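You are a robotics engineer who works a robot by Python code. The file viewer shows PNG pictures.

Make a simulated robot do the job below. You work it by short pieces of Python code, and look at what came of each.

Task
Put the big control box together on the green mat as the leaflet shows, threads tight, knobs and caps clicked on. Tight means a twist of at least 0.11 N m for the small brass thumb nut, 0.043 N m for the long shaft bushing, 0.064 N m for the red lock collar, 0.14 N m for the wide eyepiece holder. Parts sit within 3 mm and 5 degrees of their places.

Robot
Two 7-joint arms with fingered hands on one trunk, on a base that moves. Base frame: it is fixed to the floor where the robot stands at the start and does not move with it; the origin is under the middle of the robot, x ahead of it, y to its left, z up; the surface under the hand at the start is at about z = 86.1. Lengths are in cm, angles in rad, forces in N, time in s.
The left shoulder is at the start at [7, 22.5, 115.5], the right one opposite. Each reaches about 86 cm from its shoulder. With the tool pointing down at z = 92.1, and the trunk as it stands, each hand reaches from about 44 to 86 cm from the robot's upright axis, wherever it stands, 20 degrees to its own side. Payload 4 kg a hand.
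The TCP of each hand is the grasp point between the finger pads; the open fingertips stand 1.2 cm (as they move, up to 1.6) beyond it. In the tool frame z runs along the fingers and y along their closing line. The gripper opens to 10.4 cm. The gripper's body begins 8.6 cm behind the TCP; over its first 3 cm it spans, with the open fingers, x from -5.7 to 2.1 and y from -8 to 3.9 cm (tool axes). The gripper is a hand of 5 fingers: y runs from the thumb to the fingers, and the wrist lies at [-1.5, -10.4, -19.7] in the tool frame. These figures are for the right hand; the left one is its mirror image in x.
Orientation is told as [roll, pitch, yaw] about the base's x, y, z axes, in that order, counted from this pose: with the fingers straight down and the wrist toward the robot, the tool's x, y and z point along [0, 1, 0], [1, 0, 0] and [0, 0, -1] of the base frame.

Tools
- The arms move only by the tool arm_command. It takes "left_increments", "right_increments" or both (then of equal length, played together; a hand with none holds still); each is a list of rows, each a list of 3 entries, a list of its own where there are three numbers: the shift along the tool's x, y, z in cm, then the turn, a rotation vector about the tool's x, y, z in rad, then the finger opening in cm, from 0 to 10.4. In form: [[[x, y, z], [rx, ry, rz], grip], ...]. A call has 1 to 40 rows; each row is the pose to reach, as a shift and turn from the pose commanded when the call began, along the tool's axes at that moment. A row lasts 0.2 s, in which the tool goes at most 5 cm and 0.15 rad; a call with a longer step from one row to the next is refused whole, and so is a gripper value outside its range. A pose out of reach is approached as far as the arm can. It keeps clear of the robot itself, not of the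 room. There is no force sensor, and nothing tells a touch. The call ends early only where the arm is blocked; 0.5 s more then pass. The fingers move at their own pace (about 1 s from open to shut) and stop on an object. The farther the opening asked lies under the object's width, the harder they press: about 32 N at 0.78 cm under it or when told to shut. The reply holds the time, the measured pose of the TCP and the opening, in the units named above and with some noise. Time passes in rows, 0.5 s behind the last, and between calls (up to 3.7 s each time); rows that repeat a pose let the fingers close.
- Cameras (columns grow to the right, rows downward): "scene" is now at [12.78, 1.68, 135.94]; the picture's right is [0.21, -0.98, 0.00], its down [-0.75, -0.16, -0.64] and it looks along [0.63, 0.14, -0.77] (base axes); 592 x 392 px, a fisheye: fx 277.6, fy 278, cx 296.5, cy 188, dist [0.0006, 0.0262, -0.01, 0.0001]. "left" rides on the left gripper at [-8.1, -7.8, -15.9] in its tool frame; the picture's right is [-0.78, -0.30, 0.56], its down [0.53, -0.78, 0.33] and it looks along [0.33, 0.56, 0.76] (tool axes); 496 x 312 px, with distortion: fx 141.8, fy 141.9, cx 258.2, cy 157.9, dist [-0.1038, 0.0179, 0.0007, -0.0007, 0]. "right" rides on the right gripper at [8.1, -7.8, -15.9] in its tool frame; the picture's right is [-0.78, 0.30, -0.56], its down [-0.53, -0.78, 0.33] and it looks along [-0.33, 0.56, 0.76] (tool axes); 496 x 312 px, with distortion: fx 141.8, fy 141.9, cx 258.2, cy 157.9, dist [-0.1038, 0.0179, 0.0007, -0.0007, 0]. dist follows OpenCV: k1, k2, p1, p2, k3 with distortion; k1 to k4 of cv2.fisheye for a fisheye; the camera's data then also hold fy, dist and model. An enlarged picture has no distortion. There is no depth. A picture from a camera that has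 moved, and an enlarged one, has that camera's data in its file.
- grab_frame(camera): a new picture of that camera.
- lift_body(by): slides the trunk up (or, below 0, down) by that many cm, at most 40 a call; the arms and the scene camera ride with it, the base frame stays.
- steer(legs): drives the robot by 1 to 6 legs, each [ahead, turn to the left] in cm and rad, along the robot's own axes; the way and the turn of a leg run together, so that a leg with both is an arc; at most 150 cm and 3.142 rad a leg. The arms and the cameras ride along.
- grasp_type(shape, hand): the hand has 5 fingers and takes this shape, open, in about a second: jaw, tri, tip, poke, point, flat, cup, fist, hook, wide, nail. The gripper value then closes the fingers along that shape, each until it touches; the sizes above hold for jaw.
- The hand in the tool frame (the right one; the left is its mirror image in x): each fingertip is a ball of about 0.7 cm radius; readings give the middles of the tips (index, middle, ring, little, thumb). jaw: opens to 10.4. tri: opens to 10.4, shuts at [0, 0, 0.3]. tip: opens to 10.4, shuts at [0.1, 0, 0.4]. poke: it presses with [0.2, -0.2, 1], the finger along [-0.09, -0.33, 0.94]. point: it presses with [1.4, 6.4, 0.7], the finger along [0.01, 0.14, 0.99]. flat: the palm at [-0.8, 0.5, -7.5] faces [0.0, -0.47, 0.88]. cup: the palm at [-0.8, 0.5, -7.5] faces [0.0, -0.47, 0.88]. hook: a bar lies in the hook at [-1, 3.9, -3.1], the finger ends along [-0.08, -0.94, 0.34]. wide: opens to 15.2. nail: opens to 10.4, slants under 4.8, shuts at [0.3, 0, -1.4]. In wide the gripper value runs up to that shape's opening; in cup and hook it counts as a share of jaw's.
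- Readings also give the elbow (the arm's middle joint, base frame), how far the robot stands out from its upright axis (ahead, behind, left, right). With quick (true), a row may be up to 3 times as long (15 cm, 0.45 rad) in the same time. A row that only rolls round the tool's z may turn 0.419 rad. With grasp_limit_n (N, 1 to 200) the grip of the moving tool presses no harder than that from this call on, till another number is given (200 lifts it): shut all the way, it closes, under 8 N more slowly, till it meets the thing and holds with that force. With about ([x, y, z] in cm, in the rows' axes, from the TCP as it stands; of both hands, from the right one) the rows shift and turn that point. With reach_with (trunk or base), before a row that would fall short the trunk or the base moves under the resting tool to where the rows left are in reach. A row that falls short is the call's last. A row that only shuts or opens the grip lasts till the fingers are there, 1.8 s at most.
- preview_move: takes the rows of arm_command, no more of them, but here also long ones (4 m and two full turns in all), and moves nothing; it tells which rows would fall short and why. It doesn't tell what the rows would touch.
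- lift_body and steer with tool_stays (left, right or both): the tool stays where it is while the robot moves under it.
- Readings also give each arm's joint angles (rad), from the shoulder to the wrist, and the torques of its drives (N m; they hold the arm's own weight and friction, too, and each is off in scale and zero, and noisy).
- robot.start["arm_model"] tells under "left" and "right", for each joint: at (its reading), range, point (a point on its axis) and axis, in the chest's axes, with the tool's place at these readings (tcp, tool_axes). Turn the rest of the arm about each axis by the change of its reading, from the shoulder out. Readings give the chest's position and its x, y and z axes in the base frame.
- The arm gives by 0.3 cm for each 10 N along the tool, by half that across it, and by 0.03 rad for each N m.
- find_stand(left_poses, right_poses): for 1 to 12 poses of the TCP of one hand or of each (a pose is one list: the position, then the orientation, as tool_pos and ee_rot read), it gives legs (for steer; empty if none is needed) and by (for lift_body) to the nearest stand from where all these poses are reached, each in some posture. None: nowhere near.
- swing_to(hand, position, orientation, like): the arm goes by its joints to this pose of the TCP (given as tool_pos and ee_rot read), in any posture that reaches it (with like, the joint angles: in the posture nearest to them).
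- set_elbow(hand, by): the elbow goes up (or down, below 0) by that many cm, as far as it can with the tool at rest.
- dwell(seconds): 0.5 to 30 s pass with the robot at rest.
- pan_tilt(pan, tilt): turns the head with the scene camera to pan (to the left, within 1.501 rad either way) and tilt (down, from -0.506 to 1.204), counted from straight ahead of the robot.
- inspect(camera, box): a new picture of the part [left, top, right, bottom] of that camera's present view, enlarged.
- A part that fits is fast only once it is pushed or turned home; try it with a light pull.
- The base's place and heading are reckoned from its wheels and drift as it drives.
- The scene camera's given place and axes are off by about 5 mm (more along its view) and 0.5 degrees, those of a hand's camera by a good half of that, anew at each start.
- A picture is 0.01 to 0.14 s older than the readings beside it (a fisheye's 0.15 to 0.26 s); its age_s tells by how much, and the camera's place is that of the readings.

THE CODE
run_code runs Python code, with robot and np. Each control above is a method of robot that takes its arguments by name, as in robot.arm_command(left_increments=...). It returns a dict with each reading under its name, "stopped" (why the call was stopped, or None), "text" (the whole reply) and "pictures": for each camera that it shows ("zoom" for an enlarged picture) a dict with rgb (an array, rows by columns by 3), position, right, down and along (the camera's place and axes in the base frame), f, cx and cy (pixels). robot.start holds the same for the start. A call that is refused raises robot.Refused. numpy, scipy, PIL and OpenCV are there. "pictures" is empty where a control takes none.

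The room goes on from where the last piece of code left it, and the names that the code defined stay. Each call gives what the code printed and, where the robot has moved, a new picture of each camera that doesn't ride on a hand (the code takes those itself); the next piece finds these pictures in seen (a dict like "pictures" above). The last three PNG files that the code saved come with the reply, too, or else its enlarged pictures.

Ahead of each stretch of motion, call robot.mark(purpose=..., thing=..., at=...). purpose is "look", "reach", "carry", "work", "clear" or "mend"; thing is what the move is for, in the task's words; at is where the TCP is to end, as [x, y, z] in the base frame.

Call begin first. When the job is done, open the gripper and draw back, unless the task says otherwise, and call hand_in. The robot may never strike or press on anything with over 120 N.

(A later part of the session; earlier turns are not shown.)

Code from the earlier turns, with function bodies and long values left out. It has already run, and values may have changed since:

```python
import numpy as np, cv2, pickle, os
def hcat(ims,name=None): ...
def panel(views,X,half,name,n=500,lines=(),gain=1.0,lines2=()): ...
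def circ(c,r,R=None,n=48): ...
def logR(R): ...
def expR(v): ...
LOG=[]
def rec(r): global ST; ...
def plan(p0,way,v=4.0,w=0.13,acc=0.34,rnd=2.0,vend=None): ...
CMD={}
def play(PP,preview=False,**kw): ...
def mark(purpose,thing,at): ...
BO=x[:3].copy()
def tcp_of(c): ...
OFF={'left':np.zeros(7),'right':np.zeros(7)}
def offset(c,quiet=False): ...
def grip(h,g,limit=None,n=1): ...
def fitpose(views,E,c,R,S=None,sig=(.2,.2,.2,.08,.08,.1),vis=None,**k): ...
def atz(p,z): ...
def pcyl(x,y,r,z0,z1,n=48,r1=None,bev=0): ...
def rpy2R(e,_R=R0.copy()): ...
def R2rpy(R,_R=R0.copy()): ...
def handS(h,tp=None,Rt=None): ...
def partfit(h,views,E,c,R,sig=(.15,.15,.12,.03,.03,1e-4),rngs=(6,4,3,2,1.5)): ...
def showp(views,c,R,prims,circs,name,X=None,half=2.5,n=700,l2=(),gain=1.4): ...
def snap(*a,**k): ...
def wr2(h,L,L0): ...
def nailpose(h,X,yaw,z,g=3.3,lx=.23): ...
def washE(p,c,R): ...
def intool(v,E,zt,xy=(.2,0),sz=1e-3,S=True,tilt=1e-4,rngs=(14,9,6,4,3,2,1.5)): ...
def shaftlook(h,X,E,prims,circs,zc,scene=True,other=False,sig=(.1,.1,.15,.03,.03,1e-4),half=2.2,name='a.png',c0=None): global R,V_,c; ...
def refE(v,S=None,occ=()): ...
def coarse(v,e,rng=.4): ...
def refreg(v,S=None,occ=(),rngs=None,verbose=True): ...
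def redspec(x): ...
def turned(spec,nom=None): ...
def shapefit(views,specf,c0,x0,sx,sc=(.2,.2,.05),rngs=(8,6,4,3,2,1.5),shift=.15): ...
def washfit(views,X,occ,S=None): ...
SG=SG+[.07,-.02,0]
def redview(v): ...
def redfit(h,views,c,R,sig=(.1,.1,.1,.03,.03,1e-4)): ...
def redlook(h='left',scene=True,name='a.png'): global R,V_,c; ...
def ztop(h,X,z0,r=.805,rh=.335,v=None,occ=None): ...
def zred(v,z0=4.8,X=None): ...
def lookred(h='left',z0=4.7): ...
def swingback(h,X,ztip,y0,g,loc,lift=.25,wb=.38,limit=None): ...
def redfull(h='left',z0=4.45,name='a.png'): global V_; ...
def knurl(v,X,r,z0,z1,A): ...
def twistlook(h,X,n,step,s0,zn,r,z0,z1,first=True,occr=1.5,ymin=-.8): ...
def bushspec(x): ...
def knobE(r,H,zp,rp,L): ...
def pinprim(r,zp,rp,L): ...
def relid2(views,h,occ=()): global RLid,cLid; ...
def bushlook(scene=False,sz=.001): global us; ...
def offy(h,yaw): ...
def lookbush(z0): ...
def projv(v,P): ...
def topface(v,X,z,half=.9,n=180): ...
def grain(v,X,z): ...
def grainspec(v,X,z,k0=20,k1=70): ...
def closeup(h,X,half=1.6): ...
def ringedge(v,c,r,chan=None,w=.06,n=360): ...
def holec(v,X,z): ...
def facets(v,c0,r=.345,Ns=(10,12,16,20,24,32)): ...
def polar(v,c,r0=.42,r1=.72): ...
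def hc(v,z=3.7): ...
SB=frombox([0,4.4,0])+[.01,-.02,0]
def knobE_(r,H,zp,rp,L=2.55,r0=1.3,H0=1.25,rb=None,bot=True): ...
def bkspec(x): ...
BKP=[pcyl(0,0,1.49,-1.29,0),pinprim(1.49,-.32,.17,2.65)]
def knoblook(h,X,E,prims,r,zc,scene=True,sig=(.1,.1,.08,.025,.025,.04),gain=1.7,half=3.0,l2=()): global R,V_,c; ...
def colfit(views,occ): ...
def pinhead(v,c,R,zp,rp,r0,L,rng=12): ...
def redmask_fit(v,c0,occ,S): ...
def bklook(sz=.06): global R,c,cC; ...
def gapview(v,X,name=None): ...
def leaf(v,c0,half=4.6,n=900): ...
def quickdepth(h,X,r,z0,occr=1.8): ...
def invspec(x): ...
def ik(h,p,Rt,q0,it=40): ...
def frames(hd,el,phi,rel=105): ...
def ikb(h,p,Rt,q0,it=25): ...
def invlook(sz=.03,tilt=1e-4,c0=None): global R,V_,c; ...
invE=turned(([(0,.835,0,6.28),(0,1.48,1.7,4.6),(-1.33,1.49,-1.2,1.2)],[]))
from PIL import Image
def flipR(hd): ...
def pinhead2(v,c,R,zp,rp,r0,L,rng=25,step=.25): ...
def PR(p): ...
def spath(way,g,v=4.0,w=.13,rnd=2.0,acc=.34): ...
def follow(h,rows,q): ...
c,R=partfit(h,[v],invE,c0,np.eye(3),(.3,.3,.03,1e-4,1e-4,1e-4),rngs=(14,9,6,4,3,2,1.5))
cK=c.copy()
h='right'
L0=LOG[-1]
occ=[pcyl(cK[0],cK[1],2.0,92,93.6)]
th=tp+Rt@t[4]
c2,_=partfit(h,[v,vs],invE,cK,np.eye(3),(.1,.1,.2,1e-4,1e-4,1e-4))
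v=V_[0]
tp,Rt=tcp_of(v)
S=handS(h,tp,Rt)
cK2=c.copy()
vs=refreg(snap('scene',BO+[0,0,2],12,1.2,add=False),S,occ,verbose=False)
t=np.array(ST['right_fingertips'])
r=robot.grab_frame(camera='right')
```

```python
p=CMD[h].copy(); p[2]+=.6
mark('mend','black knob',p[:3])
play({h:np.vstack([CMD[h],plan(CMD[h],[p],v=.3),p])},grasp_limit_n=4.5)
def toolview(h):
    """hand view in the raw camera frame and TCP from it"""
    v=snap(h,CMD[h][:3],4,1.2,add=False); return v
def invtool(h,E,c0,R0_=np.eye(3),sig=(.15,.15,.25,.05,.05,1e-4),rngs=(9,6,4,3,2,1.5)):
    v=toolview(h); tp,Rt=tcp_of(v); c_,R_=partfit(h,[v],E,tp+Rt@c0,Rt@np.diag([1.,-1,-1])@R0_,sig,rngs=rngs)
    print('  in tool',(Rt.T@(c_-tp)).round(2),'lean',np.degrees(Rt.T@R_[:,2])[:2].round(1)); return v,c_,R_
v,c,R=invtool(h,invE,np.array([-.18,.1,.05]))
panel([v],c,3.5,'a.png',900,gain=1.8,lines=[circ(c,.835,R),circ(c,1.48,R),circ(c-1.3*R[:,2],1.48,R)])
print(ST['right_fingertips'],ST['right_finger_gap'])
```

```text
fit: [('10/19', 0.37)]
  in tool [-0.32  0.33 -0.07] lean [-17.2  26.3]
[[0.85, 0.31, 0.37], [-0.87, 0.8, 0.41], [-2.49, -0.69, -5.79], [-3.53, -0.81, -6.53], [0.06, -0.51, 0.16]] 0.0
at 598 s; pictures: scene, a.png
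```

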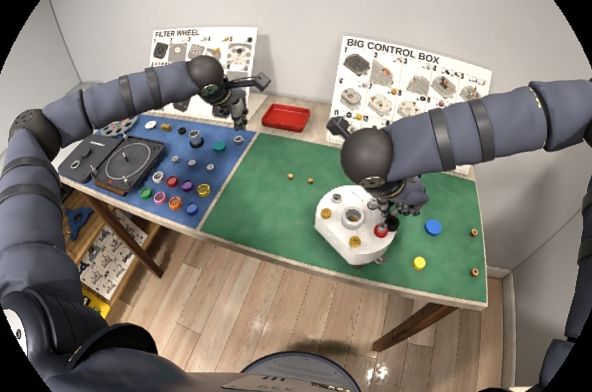

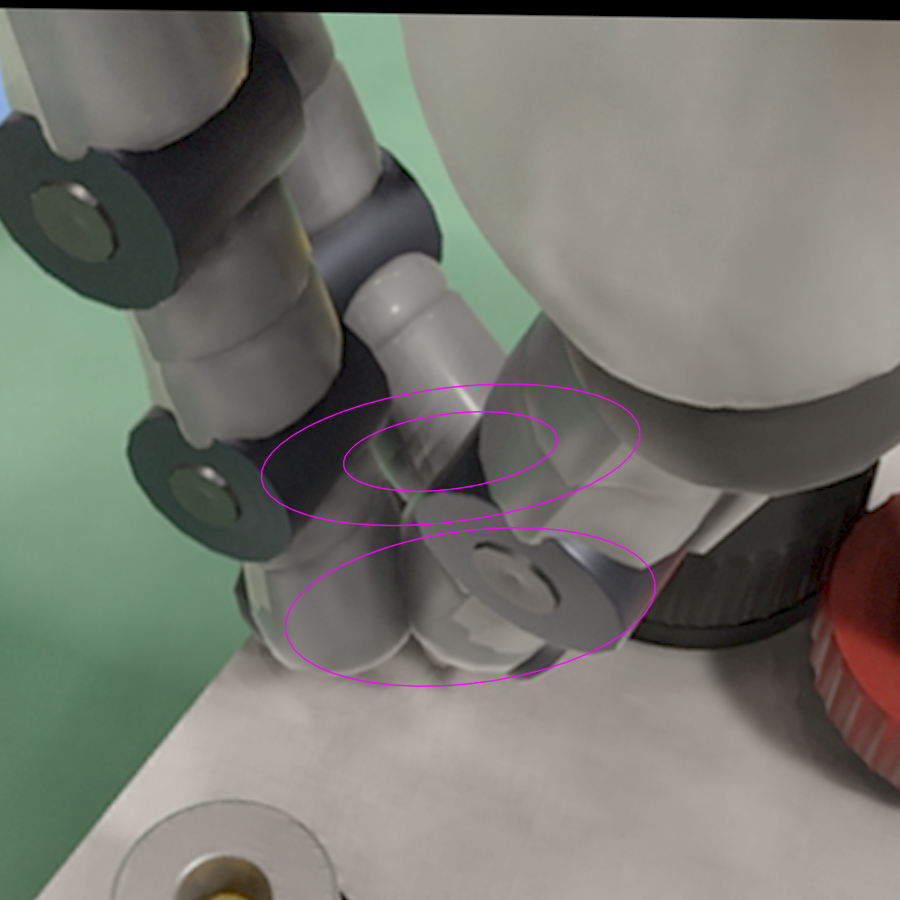

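```python
v=snap(h,BO+[1.5,-1.5,2],11,1.2,add=False); S=handS(h,*tcp_of(v)); occ=[pcyl(48.8,1.2,2.2,92,93.6)]; v=refreg(v,S,occ,verbose=True)
vs=refreg(snap('scene',BO+[0,0,2],12,1.2,add=False),S,occ,verbose=True)
Xc=np.array([48.6,1.5,93.2])
hcat([panel([w_],Xc,5.0,'t.png',800,gain=1.6,lines2=[circ(SG+[0,0,4.41],.81),circ(SB+[0,0,3.65],.81)]) for w_ in (v,vs)],'a.png')
for r in LOG[-4:]: print(r['time_s'],r['right_fingertips'],r['right_finger_gap'])
```

```text
fit: [('175/267', 0.41)]
  cams [([0.01, -0.01, 0.0], [0.5, 0.3, -0.1])]
  reg right [-0.12 -0.22  0.09] [-0.1  -0.27  0.01] [ 1.4  0.3 -4.8]
  fit: [('248/329', 0.23)]
  cams [([0.01, 0.0, 0.01], [-0.0, 0.2, -0.1])]
  reg scene [ 0.   -0.06 -0.  ] [-0.06 -0.01  0.1 ] [-0.   0.2 -1.9]
593.4 [[0.89, 2.63, 0.36], [-0.88, 2.53, 0.43], [-2.46, -0.76, -5.48], [-3.61, -0.74, -6.27], [-0.04, -2.6, 0.29]] 3.67
594.6 [[0.89, 2.63, 0.36], [-0.88, 2.53, 0.43], [-2.46, -0.76, -5.48], [-3.65, -0.81, -6.06], [-0.04, -2.6, 0.29]] 3.63
595.9 [[0.91, 1.24, 0.42], [-0.89, 1.7, 0.43], [-2.4, -0.7, -5.77], [-3.57, -0.81, -6.22], [0.07, -1.7, 0.31]] 1.54
597.6 [[0.85, 0.31, 0.37], [-0.87, 0.8, 0.41], [-2.49, -0.69, -5.79], [-3.53, -0.81, -6.53], [0.06, -0.51, 0.16]] 0.0
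at 598 s; pictures: t.png, a.png
```

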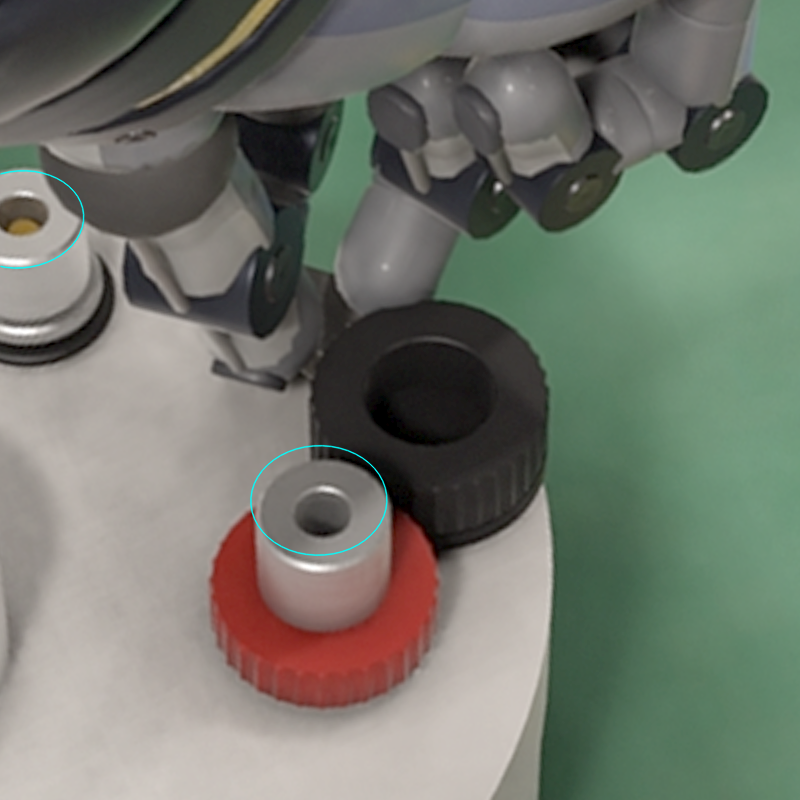

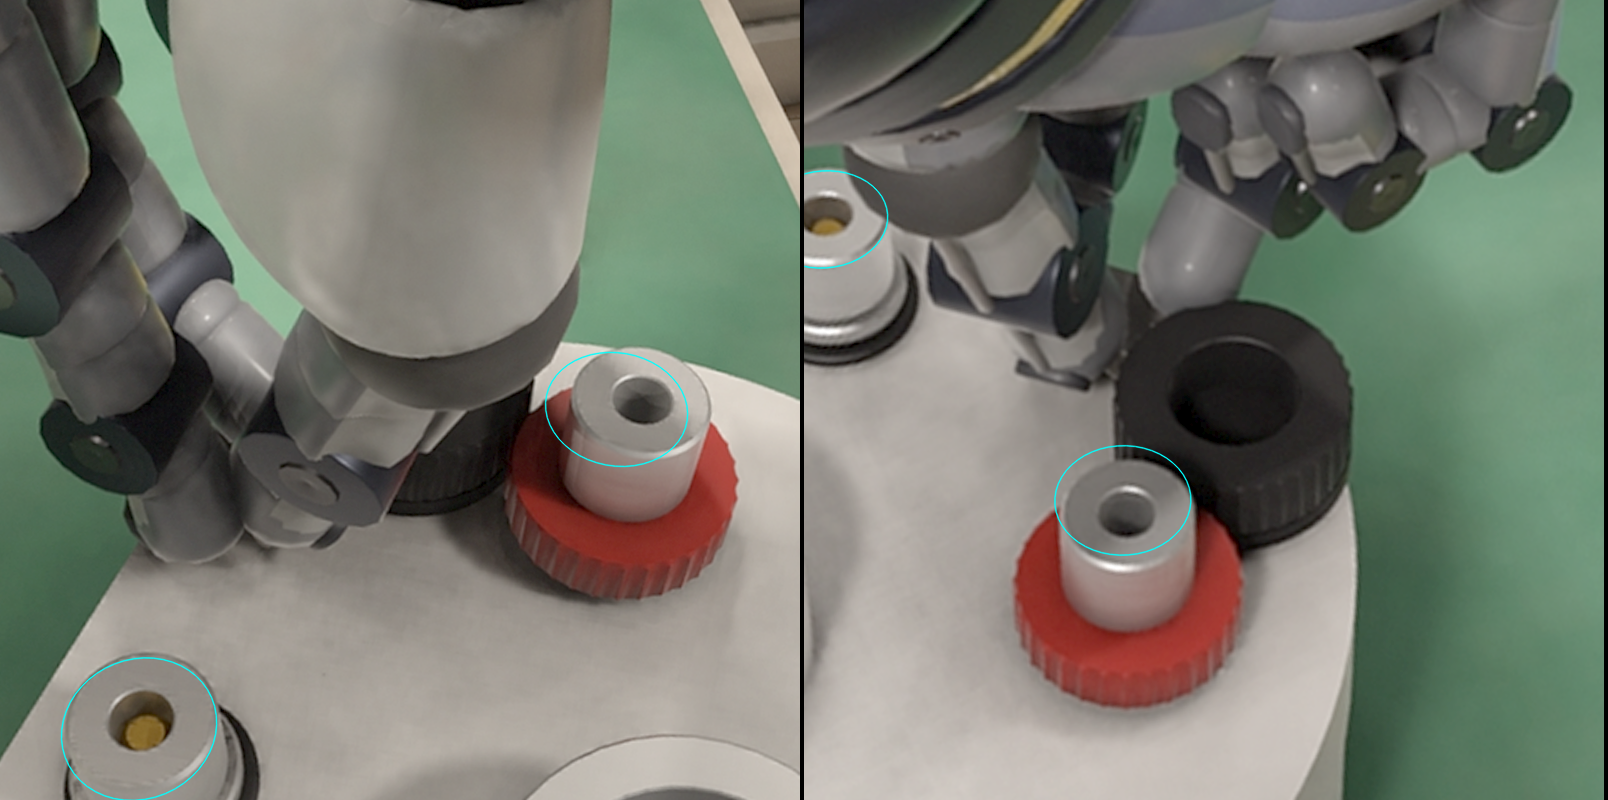

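```python
p=CMD[h].copy(); p[2]=96.4; p2=p.copy(); p2[6]=3.8
mark('mend','black knob',p[:3])
play({h:np.vstack([plan(CMD[h],[p],v=1.2),p2,p2])})
v=snap(h,BO+[1.5,-1.5,2],11,1.2,add=False); S=handS(h,*tcp_of(v)); occ=[pcyl(48.3,0.9,2.2,92,93.6)]; v=refreg(v,S,occ,verbose=False); offset(v)
vs=refreg(snap('scene',BO+[0,0,2],12,1.2,add=False),S,occ,verbose=False)
cK=np.array([48.35,1.0,93.42])
c,R=partfit(h,[vs],invE,cK,np.eye(3),(.3,.3,.01,1e-4,1e-4,1e-4),rngs=(12,9,6,4,3,2,1.5)); print(c.round(2)); cK=c.copy()
hcat([panel([w_],cK,4.5,'t.png',800,gain=1.7,lines=[circ(cK,1.49),circ(cK,.835)],lines2=[circ(SG+[0,0,4.41],.81),circ(SB+[0,0,3.65],.81)]) for w_ in (v,vs)],'a.png')
```

```text
right seen-cmd [ 0.13 -0.11 -0.06] [ 0.25 -0.05 -0.23]  raw-cmd [ 0.13  0.01 -0.16] [ 0.14 -0.13 -0.06]
Traceback (most recent call last):
  File "code340", line 8, in <module>
    c,R=partfit(h,[vs],invE,cK,np.eye(3),(.3,.3,.01,1e-4,1e-4,1e-4),rngs=(12,9,6,4,3,2,1.5)); print(c.round(2)); cK=c.copy()
        ~~~~~~~^^^^^^^^^^^^^^^^^^^^^^^^^^^^^^^^^^^^^^^^^^^^^^^^^^^^^^^^^^^^^^^^^^^^^^^^^^^^^
  File "code166", line 16, in partfit
    tp,Rt=tcp_of(views[0]); S1=tipS(h,tp,Rt); S2=handS(h,tp,Rt)[len(IDX)+len(THU):]
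          ~~~~~~^^^^^^^^^^
KeyError: 'scene'
at 600 s; pictures: scene, 6986_zoom.png, 6987_zoom.png, 6988_zoom.png
```

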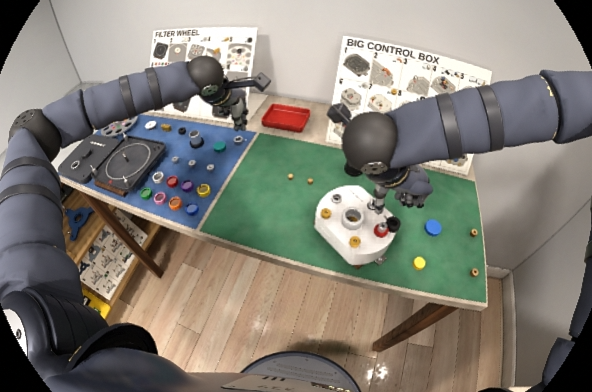

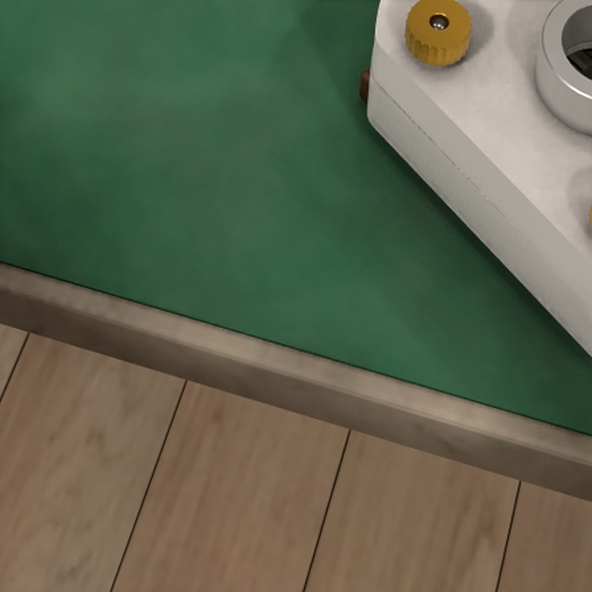

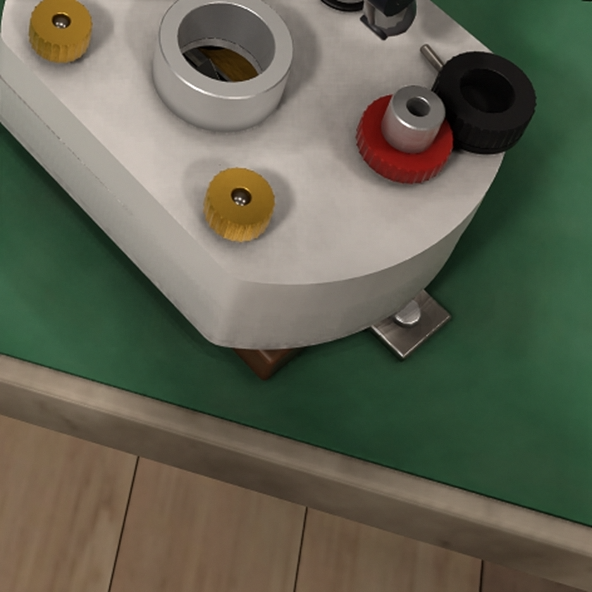

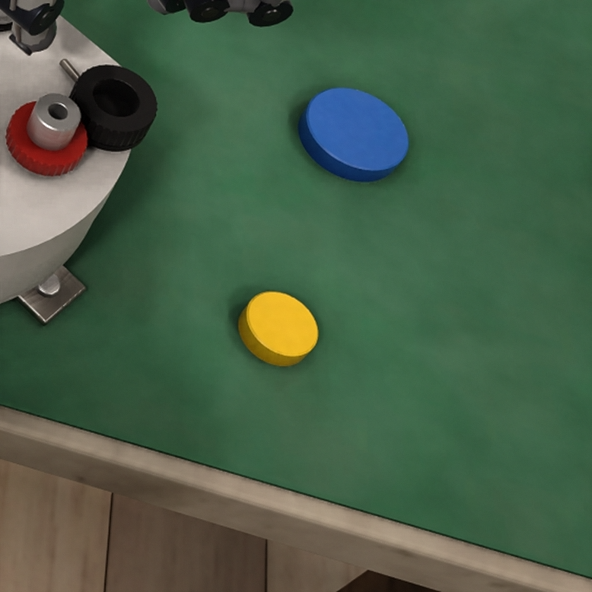

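```python
c,R=fitpose([vs],invE,cK,np.eye(3),None,(.3,.3,.01,1e-4,1e-4,1e-4),None,rngs=(12,9,6,4,3,2,1.5)); print(c.round(2)); cK=c.copy()
ct=cK-[0,0,1.3]; Rk,s1,s2=pinhead2(vs,ct,flipR(45),-.32,.17,1.49,2.65); print('pin',np.degrees(np.arctan2(Rk[1,0],Rk[0,0])).round(1),s1,s2)
showp([v,vs],ct,Rk,BKP,[(0,1.49),(-1.3,1.49),(-1.3,.835)],'a.png',cK,4.5,n=800,gain=1.8,l2=[circ(SG+[0,0,4.41],.81)])
# top-down rectification of the lid plane
def topdown(v,c,z,half,n=800):
    g=np.linspace(half,-half,n); Xg,Yg=np.meshgrid(g,g,indexing='ij'); P=np.c_[Xg.ravel()+c[0],Yg.ravel()+c[1],np.full(n*n,z)]
    uv=projv(v,P).astype(np.float32).reshape(n,n,2); return cv2.remap(v['rgb'],uv[...,0],uv[...,1],cv2.INTER_LINEAR)
im=topdown(vs,cK,92.12,6).copy(); k=800/12
cv2.circle(im,(400,400),int(1.49*k),(255,0,255),1); cv2.circle(im,(400,400),int(2.6*k),(255,255,0),1)
cv2.circle(im,(int(400-(SG[1]-cK[1])*k),int(400-(SG[0]-.2-cK[0])*k)),int(1.385*k),(0,255,255),1)
Image.fromarray(im).save('b.png')
```

```text
fit: [('58/77', 0.42)]
[48.48  0.88 93.41]
pin 55.5 14.8877945 6.272114
at 600 s; pictures: a.png, b.png
```

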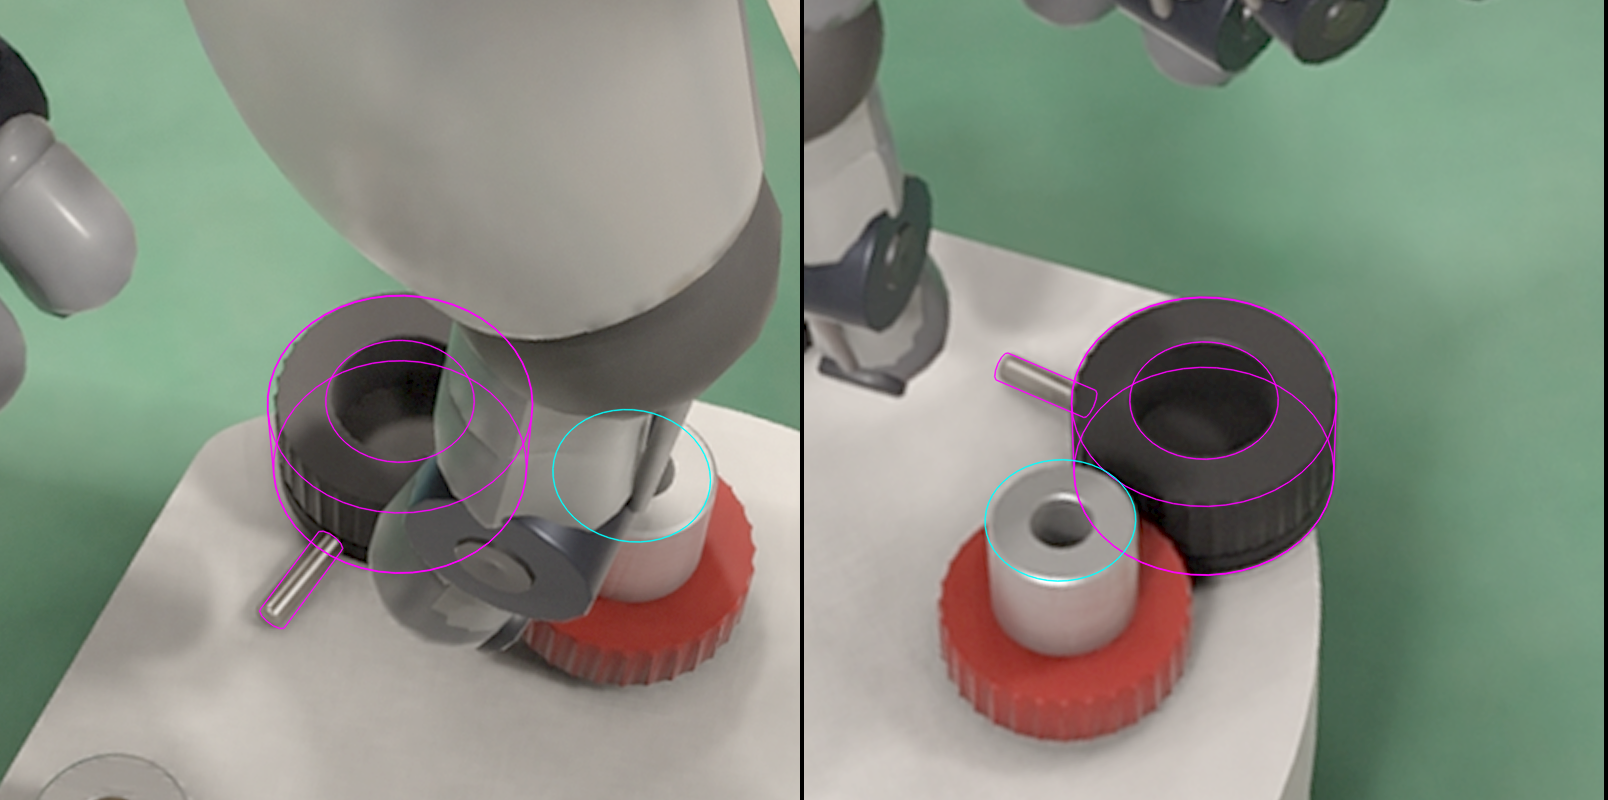

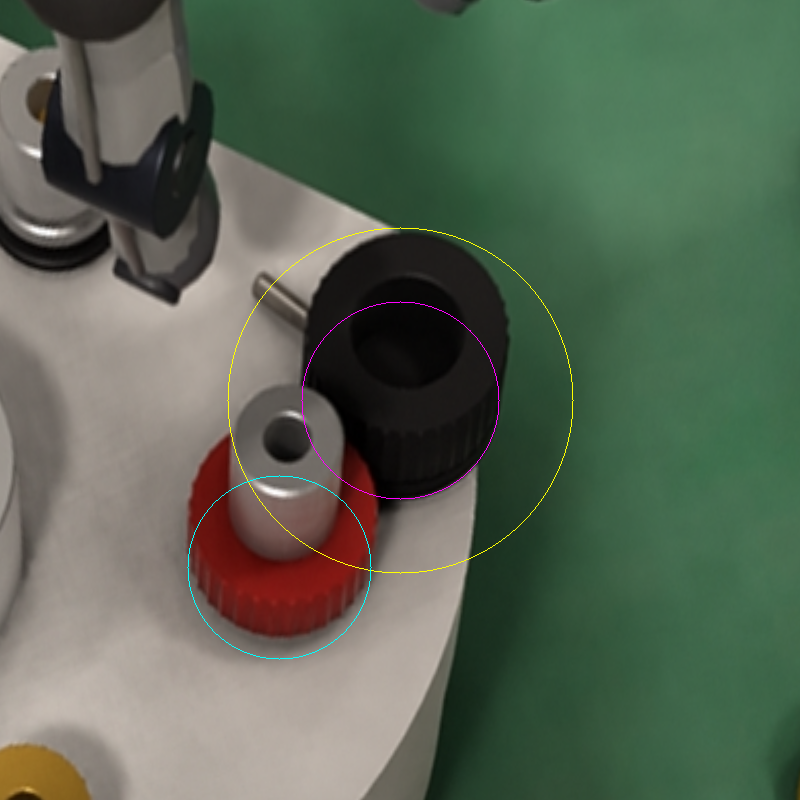

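```python
def Rx(a): return expR(np.array([a,0,0]))
CP=np.array(ST['chest position']); CA=np.array(ST['chest axes']).T
q0={k:np.array(ST[k+'_joint angles']) for k in ('left','right')}
Rk_=rpy2R([0,0,np.radians(55.5)])@Rx(np.radians(-2.5)); Pk=np.array([cK[0],cK[1],93.25])
for hh in ('right',):
    rows=spath([PR(CMD[hh]),(Pk+[0,0,3.2],Rk_),(Pk,Rk_)],3.8,w=.3,v=8)
    print(play({hh:spath([PR(CMD[hh]),(Pk+[0,0,3.2],Rk_),(Pk,Rk_)],3.8)},preview=True))
    a=follow(hh,rows,q0[hh]); print(a[0].round(2),a[1:4],a[4].round(0))
qk=a[0]
res=[]
for X in ([55,20,105],[52,14,106]):
  for hd in (85,95,105,115):
    for el in (-10,10,25):
      for phi in range(20,181,20):
        Rg,Rr=frames(hd,el,phi,-102); Xp=np.array(X,float)
        r1=spath([(Pk+[0,0,4],Rk_),(Xp,Rg)],0,w=.25,v=8); r2=spath([PR(CMD['left']),(Xp-5*Rr[:,2],Rr)],4.2,w=.25,v=8)
        a=follow('right',r1,qk); b=follow('left',r2,q0['left'])
        ang=(np.degrees(np.linalg.norm(logR(Rg@Rk_.T))),np.degrees(np.linalg.norm(logR(Rr@rpy2R(CMD['left'][3:6]).T))),np.degrees(np.linalg.norm(logR(Rr@rpy2R([0,0,np.radians(-127)]).T))))
        if a[1]<.01 and b[1]<.01 and min(a[3],b[3])>.5: res.append((sum(ang),X,hd,el,phi,round(a[3],2),round(b[3],2),np.round(ang),a[4][-1].round(0),b[4][-1].round(0),a[4][3].round(0),b[4][3].round(0)))
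res.sort(key=lambda r:r[0])
for r in res[:20]: print(*r[1:])
```

```text
every row is in reach
right fingertips at the last pose, as now bent (base frame): [[49.2, 3.5, 93.0], [50.7, 2.5, 93.0], [50.0, -1.3, 98.8], [50.8, -2.1, 99.4], [47.0, -1.4, 92.8]]
[ 1.58  1.   -1.69  2.31 -2.11  0.94 -2.36] (np.float64(2.9564469942565876e-14), np.float64(0.1568535984689099), np.float64(0.20656135130125186)) [[ 14. -13. 115.]
 [ 16. -20. 115.]
 [ 23. -26. 115.]
 [ 41. -40. 115.]
 [ 43. -30. 114.]
 [ 43.  -9. 112.]
 [ 45.  -6. 108.]]
[55, 20, 105] 115 25 20 0.7 0.7 [122.  99.  93.] [55.  4. 99.] [ 46.  40. 107.] [ 34. -24.  88.] [18. 38. 89.]
[52, 14, 106] 115 25 20 0.6 0.61 [122.  99.  93.] [ 52.  -2. 100.] [ 43.  34. 108.] [ 31. -29.  88.] [16. 39. 88.]
[55, 20, 105] 105 25 20 0.69 0.58 [124. 106.  86.] [52.  4. 99.] [ 50.  41. 107.] [ 35. -27.  90.] [22. 37. 91.]
[55, 20, 105] 115 10 20 0.74 0.92 [109. 108. 102.] [ 55.   3. 103.] [ 46.  39. 101.] [ 42. -31.  99.] [ 15.  53. 105.]
[52, 14, 106] 115 10 20 0.54 0.69 [109. 108. 102.] [ 52.  -3. 104.] [ 43.  33. 102.] [ 39. -36.  99.] [ 14.  53. 104.]
[55, 20, 105] 115 25 40 0.83 0.68 [128.  86. 107.] [ 56.   3. 102.] [ 44.  39. 107.] [ 39. -27.  94.] [14. 43. 90.]
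[55, 20, 105] 105 25 40 0.69 0.74 [132.  92. 100.] [ 53.   4. 102.] [ 48.  40. 107.] [ 42. -31.  98.] [19. 39. 90.]
[55, 20, 105] 95 25 40 0.58 0.6 [135.  99.  93.] [ 50.   4. 102.] [ 51.  41. 107.] [ 31. -22.  86.] [23. 38. 92.]
[55, 20, 105] 115 10 40 0.77 0.76 [117.  96. 114.] [ 56.   3. 106.] [ 44.  38. 102.] [ 44. -31. 102.] [ 13.  54. 106.]
[52, 14, 106] 115 10 40 0.56 0.55 [117.  96. 114.] [ 53.  -3. 107.] [ 41.  32. 103.] [ 41. -37. 103.] [ 11.  53. 101.]
[55, 20, 105] 115 -10 20 0.69 0.89 [ 92. 121. 116.] [ 55.   3. 109.] [48. 37. 94.] [ 45. -31. 107.] [15. 46. 94.]
[55, 20, 105] 105 10 40 0.63 0.52 [121. 102. 108.] [ 53.   3. 106.] [ 48.  40. 102.] [ 43. -31. 101.] [19. 32. 87.]
[55, 20, 105] 115 25 60 0.9 0.54 [136.  75. 122.] [ 57.   3. 103.] [ 42.  37. 108.] [ 42. -28.  98.] [10. 52. 99.]
[55, 20, 105] 105 25 60 0.75 0.72 [140.  80. 114.] [ 54.   3. 103.] [ 45.  39. 108.] [ 43. -31. 100.] [15. 46. 93.]
[52, 14, 106] 105 25 60 0.54 0.51 [140.  80. 114.] [ 51.  -3. 104.] [ 42.  33. 109.] [ 40. -37. 101.] [13. 50. 97.]
[55, 20, 105] 105 -10 20 0.56 0.67 [ 97. 125. 112.] [ 52.   4. 109.] [51. 38. 94.] [ 44. -30. 101.] [20. 47. 98.]
[55, 20, 105] 95 25 60 0.61 0.83 [145.  86. 107.] [ 52.   3. 103.] [ 49.  40. 108.] [ 41. -30.  97.] [19. 42. 93.]
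[55, 20, 105] 115 -10 40 0.73 0.93 [103. 112. 126.] [ 55.   4. 111.] [45. 36. 95.] [ 46. -30. 109.] [13. 48. 95.]
[52, 14, 106] 115 -10 40 0.53 0.73 [103. 112. 126.] [ 52.  -2. 112.] [42. 30. 96.] [ 44. -36. 110.] [10. 44. 90.]
[55, 20, 105] 115 10 60 0.86 0.61 [127.  88. 128.] [ 57.   3. 108.] [ 42.  37. 103.] [ 45. -29. 104.] [ 11.  55. 107.]
at 600 s; pictures: scene
```

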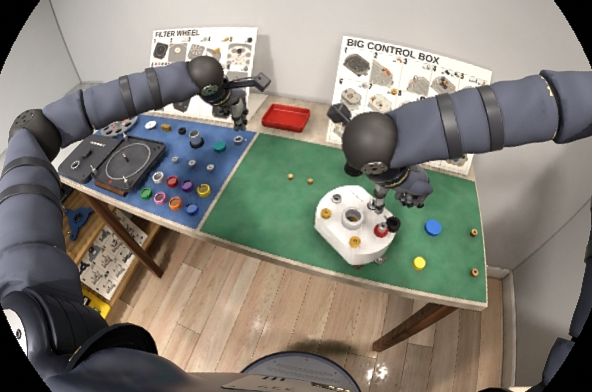

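```python
h='right'
def cmdfor(h,X,Rt,loc,g):
    """command whose tool point loc lands on X"""
    return np.r_[X-Rt@np.array(loc)-OFF[h][:3],R2rpy(Rt),g]
pg=cmdfor(h,cK,Rk_,[0.03,0.08,-0.17],3.7); print(pg.round(2))
mark('mend','black knob',pg[:3])
pa=atz(pg,96.4); pb=atz(pg,94.75)
rows=spath([PR(CMD[h]),PR(pa),PR(pb)],3.7,rnd=1.5); play({h:np.vstack([rows,rows[-1]])})
def invlook2(h,cK,E=None,r=1.49,sz=.03,pin=55.5,name='a.png',half=3.6):
    global V_,c,R
    v=snap(h,BO+[1.5,-1.5,2],11,1.2,add=False); S=handS(h,*tcp_of(v)); occ=[pcyl(cK[0],cK[1],2.2,92,93.6)]; v=refreg(v,S,occ,verbose=False); V_=[v]; offset(v)
    c,R=partfit(h,V_,invE,cK,np.eye(3),(.2,.2,sz,1e-4,1e-4,1e-4),rngs=(10,6,4,3,2,1.5)); tp,Rt=tcp_of(v); print(c.round(2),'in tool',(Rt.T@(c-tp)).round(2))
    vs=refreg(snap('scene',BO+[0,0,2],12,1.2,add=False),S,occ,verbose=False); V_.append(vs); t=np.array(ST[h+'_fingertips'])
    hcat([panel([w_],c,half,'t.png',800,gain=1.7,lines=[circ(c,1.49),circ(c,.835)],lines2=[circ(tp+Rt@t[i],.7,np.c_[w_['right'],w_['down'],w_['along']]) for i in (0,1,4)]) for w_ in V_],name)
invlook2(h,cK); L0=LOG[-1]; print(ST['right_fingertips'],ST['right_joint angles'])
```

```text
[48.33  0.92 93.3  -0.   -0.04  0.97  3.7 ]
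right seen-cmd [ 0.22 -0.23 -0.09] [ 0.13  0.05 -0.13]  raw-cmd [ 0.26 -0.15 -0.2 ] [ 0.08 -0.03  0.13]
  fit: [('70/76', 0.23)]
[48.47  0.9  93.41] in tool [0.19 0.07 1.25]
[[0.91, 2.55, 0.46], [-0.97, 2.57, 0.38], [-2.49, -0.68, -5.56], [-3.64, -0.75, -6.17], [-0.02, -2.56, 0.34]] [2.039, 0.913, -2.161, 2.314, -2.077, 0.717, -2.201]
at 603 s; pictures: scene, t.png, a.png
```

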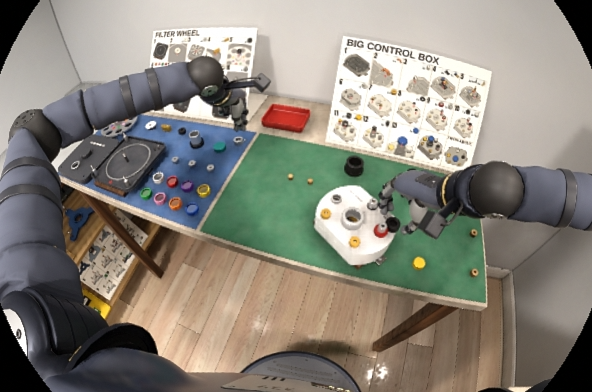

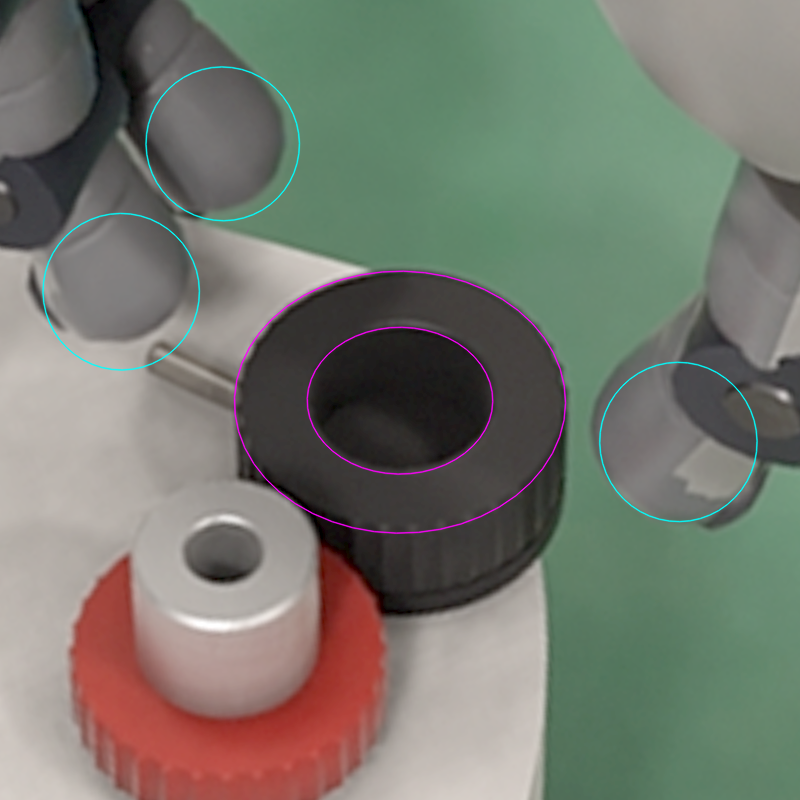

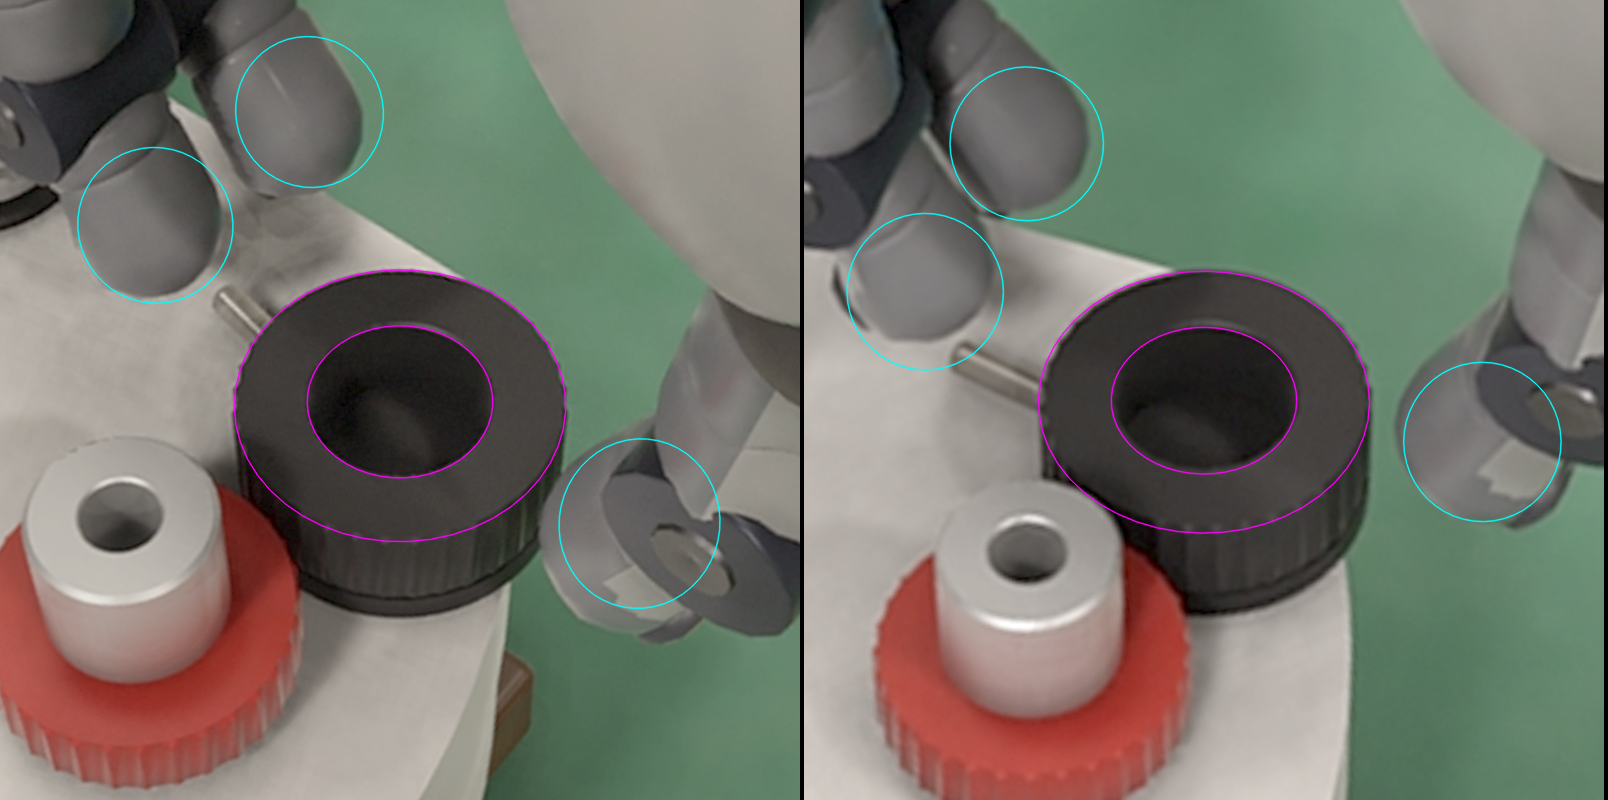

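```python
cK=c.copy()
pg=cmdfor(h,cK,Rk_,[0.0,0.03,-0.15],3.7); print(pg.round(2),CMD[h].round(2))
rows=spath([PR(CMD[h]),PR(atz(pg,94.3)),PR(pg)],3.7,v=.45,rnd=1.0); play({h:np.vstack([rows,rows[-1]])})
invlook2(h,cK); wr2(h,LOG[-1],L0); print(ST['right_fingertips'],ST['right_tool_pos'])
```

```text
[48.23  1.11 93.35 -0.   -0.04  0.97  3.7 ] [48.33  0.92 94.75 -0.   -0.04  0.97  3.7 ]
right seen-cmd [ 0.14 -0.21  0.02] [ 0.24  0.05 -0.22]  raw-cmd [ 0.08 -0.09 -0.16] [ 0.15 -0.06  0.08]
  fit: [('61/74', 0.19)]
[48.52  0.91 93.35] in tool [-0.11  0.09  0.03]
  F tool [-0.1 -0.2 -0.4] Mz -0.027 +- 0.071 res [ 0.7  0.5 -0.3 -0.7  0.6 -0.3 -0.2]
[[0.91, 2.55, 0.46], [-0.97, 2.57, 0.38], [-2.49, -0.68, -5.56], [-3.64, -0.75, -6.17], [-0.02, -2.56, 0.34]] [48.15, 1.21, 93.38]
at 605 s; pictures: scene, t.png, a.png
```

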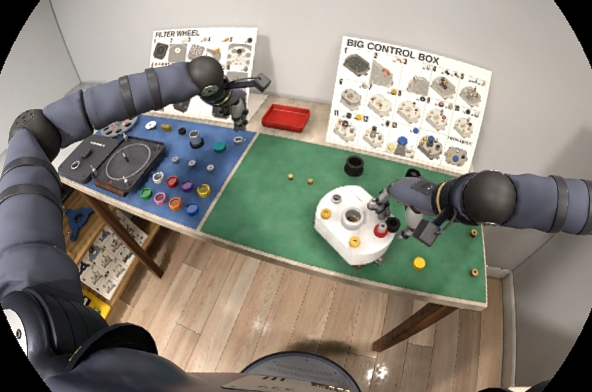

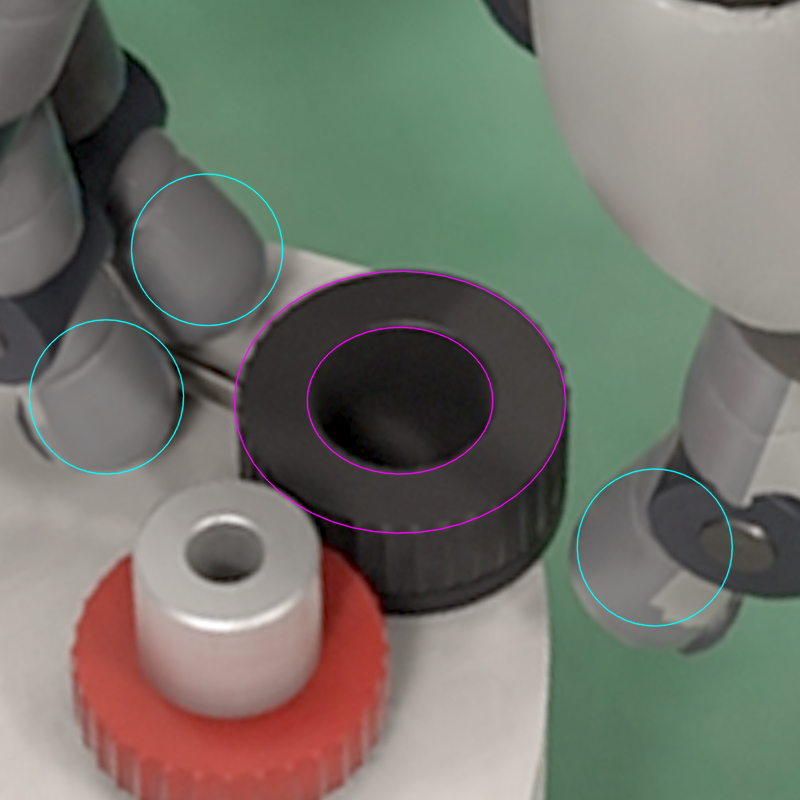

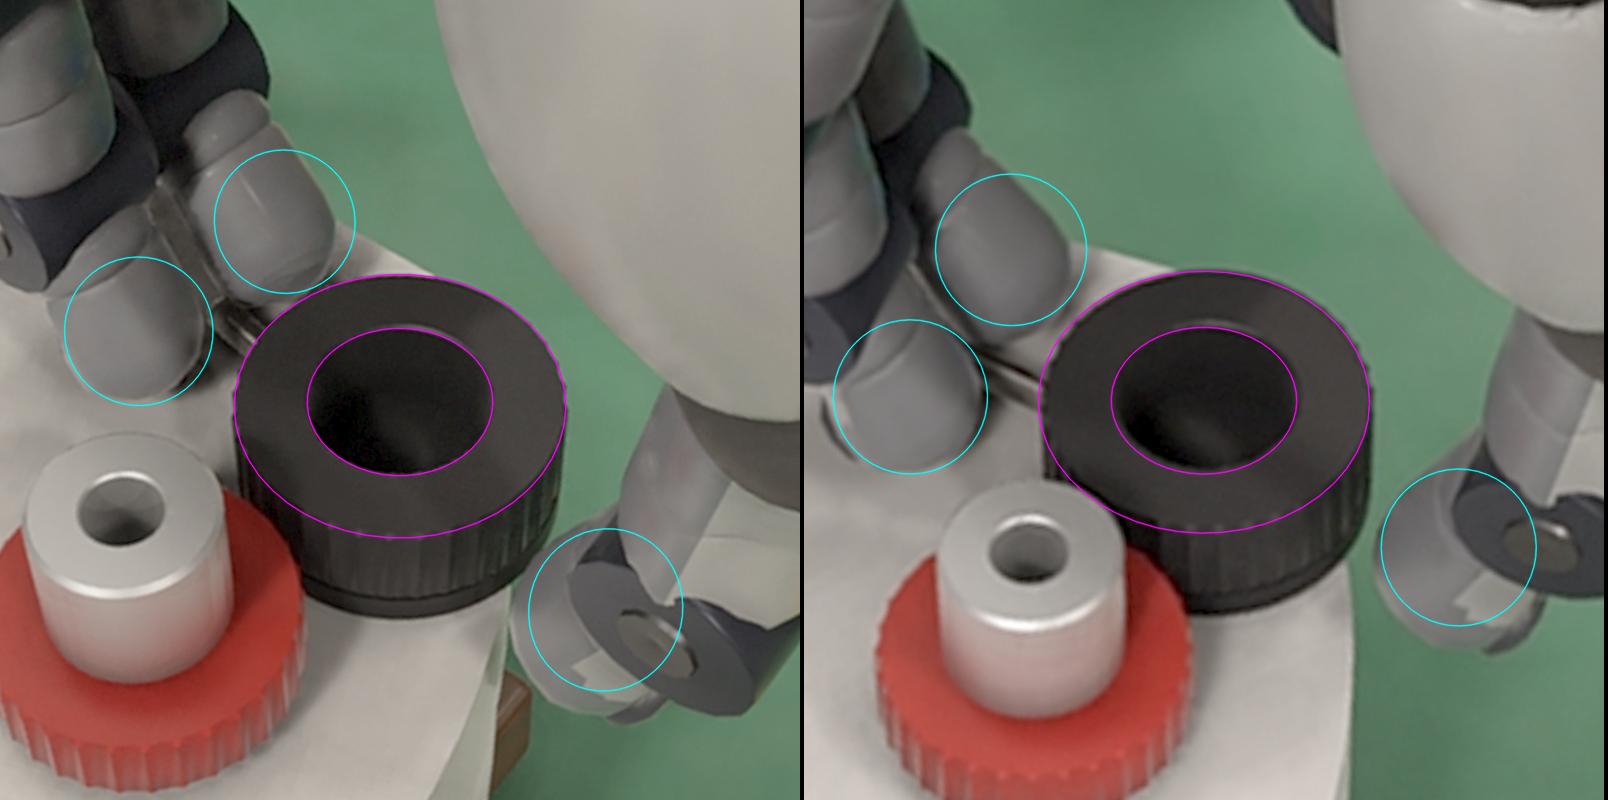

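```python
L1=LOG[-1]
p=CMD[h].copy(); p[2]-=.25; p[:3]+=Rk_[:,0]*(-.04)
play({h:np.array([p,p])})
invlook2(h,cK,sz=.01); wr2(h,LOG[-1],L1); print(ST['right_fingertips'],ST['right_tool_pos'])
```

```text
right seen-cmd [ 0.16 -0.25  0.16] [ 0.22 -0.09 -0.2 ]  raw-cmd [ 0.08 -0.17  0.1 ] [-0.01 -0.25  0.05]
  fit: [('59/77', 0.21)]
[48.5   0.91 93.36] in tool [-0.01  0.11 -0.1 ]
  F tool [ 0.3 -0.4  2.7] Mz -0.100 +- 0.072 res [-0.5 -0.6  0.7 -0.6  0.6  0.1 -0.2]
[[0.91, 2.55, 0.46], [-0.97, 2.57, 0.38], [-2.49, -0.68, -5.56], [-3.64, -0.75, -6.17], [-0.02, -2.56, 0.34]] [48.24, 1.07, 93.31]
at 606 s; pictures: scene, t.png, a.png
```

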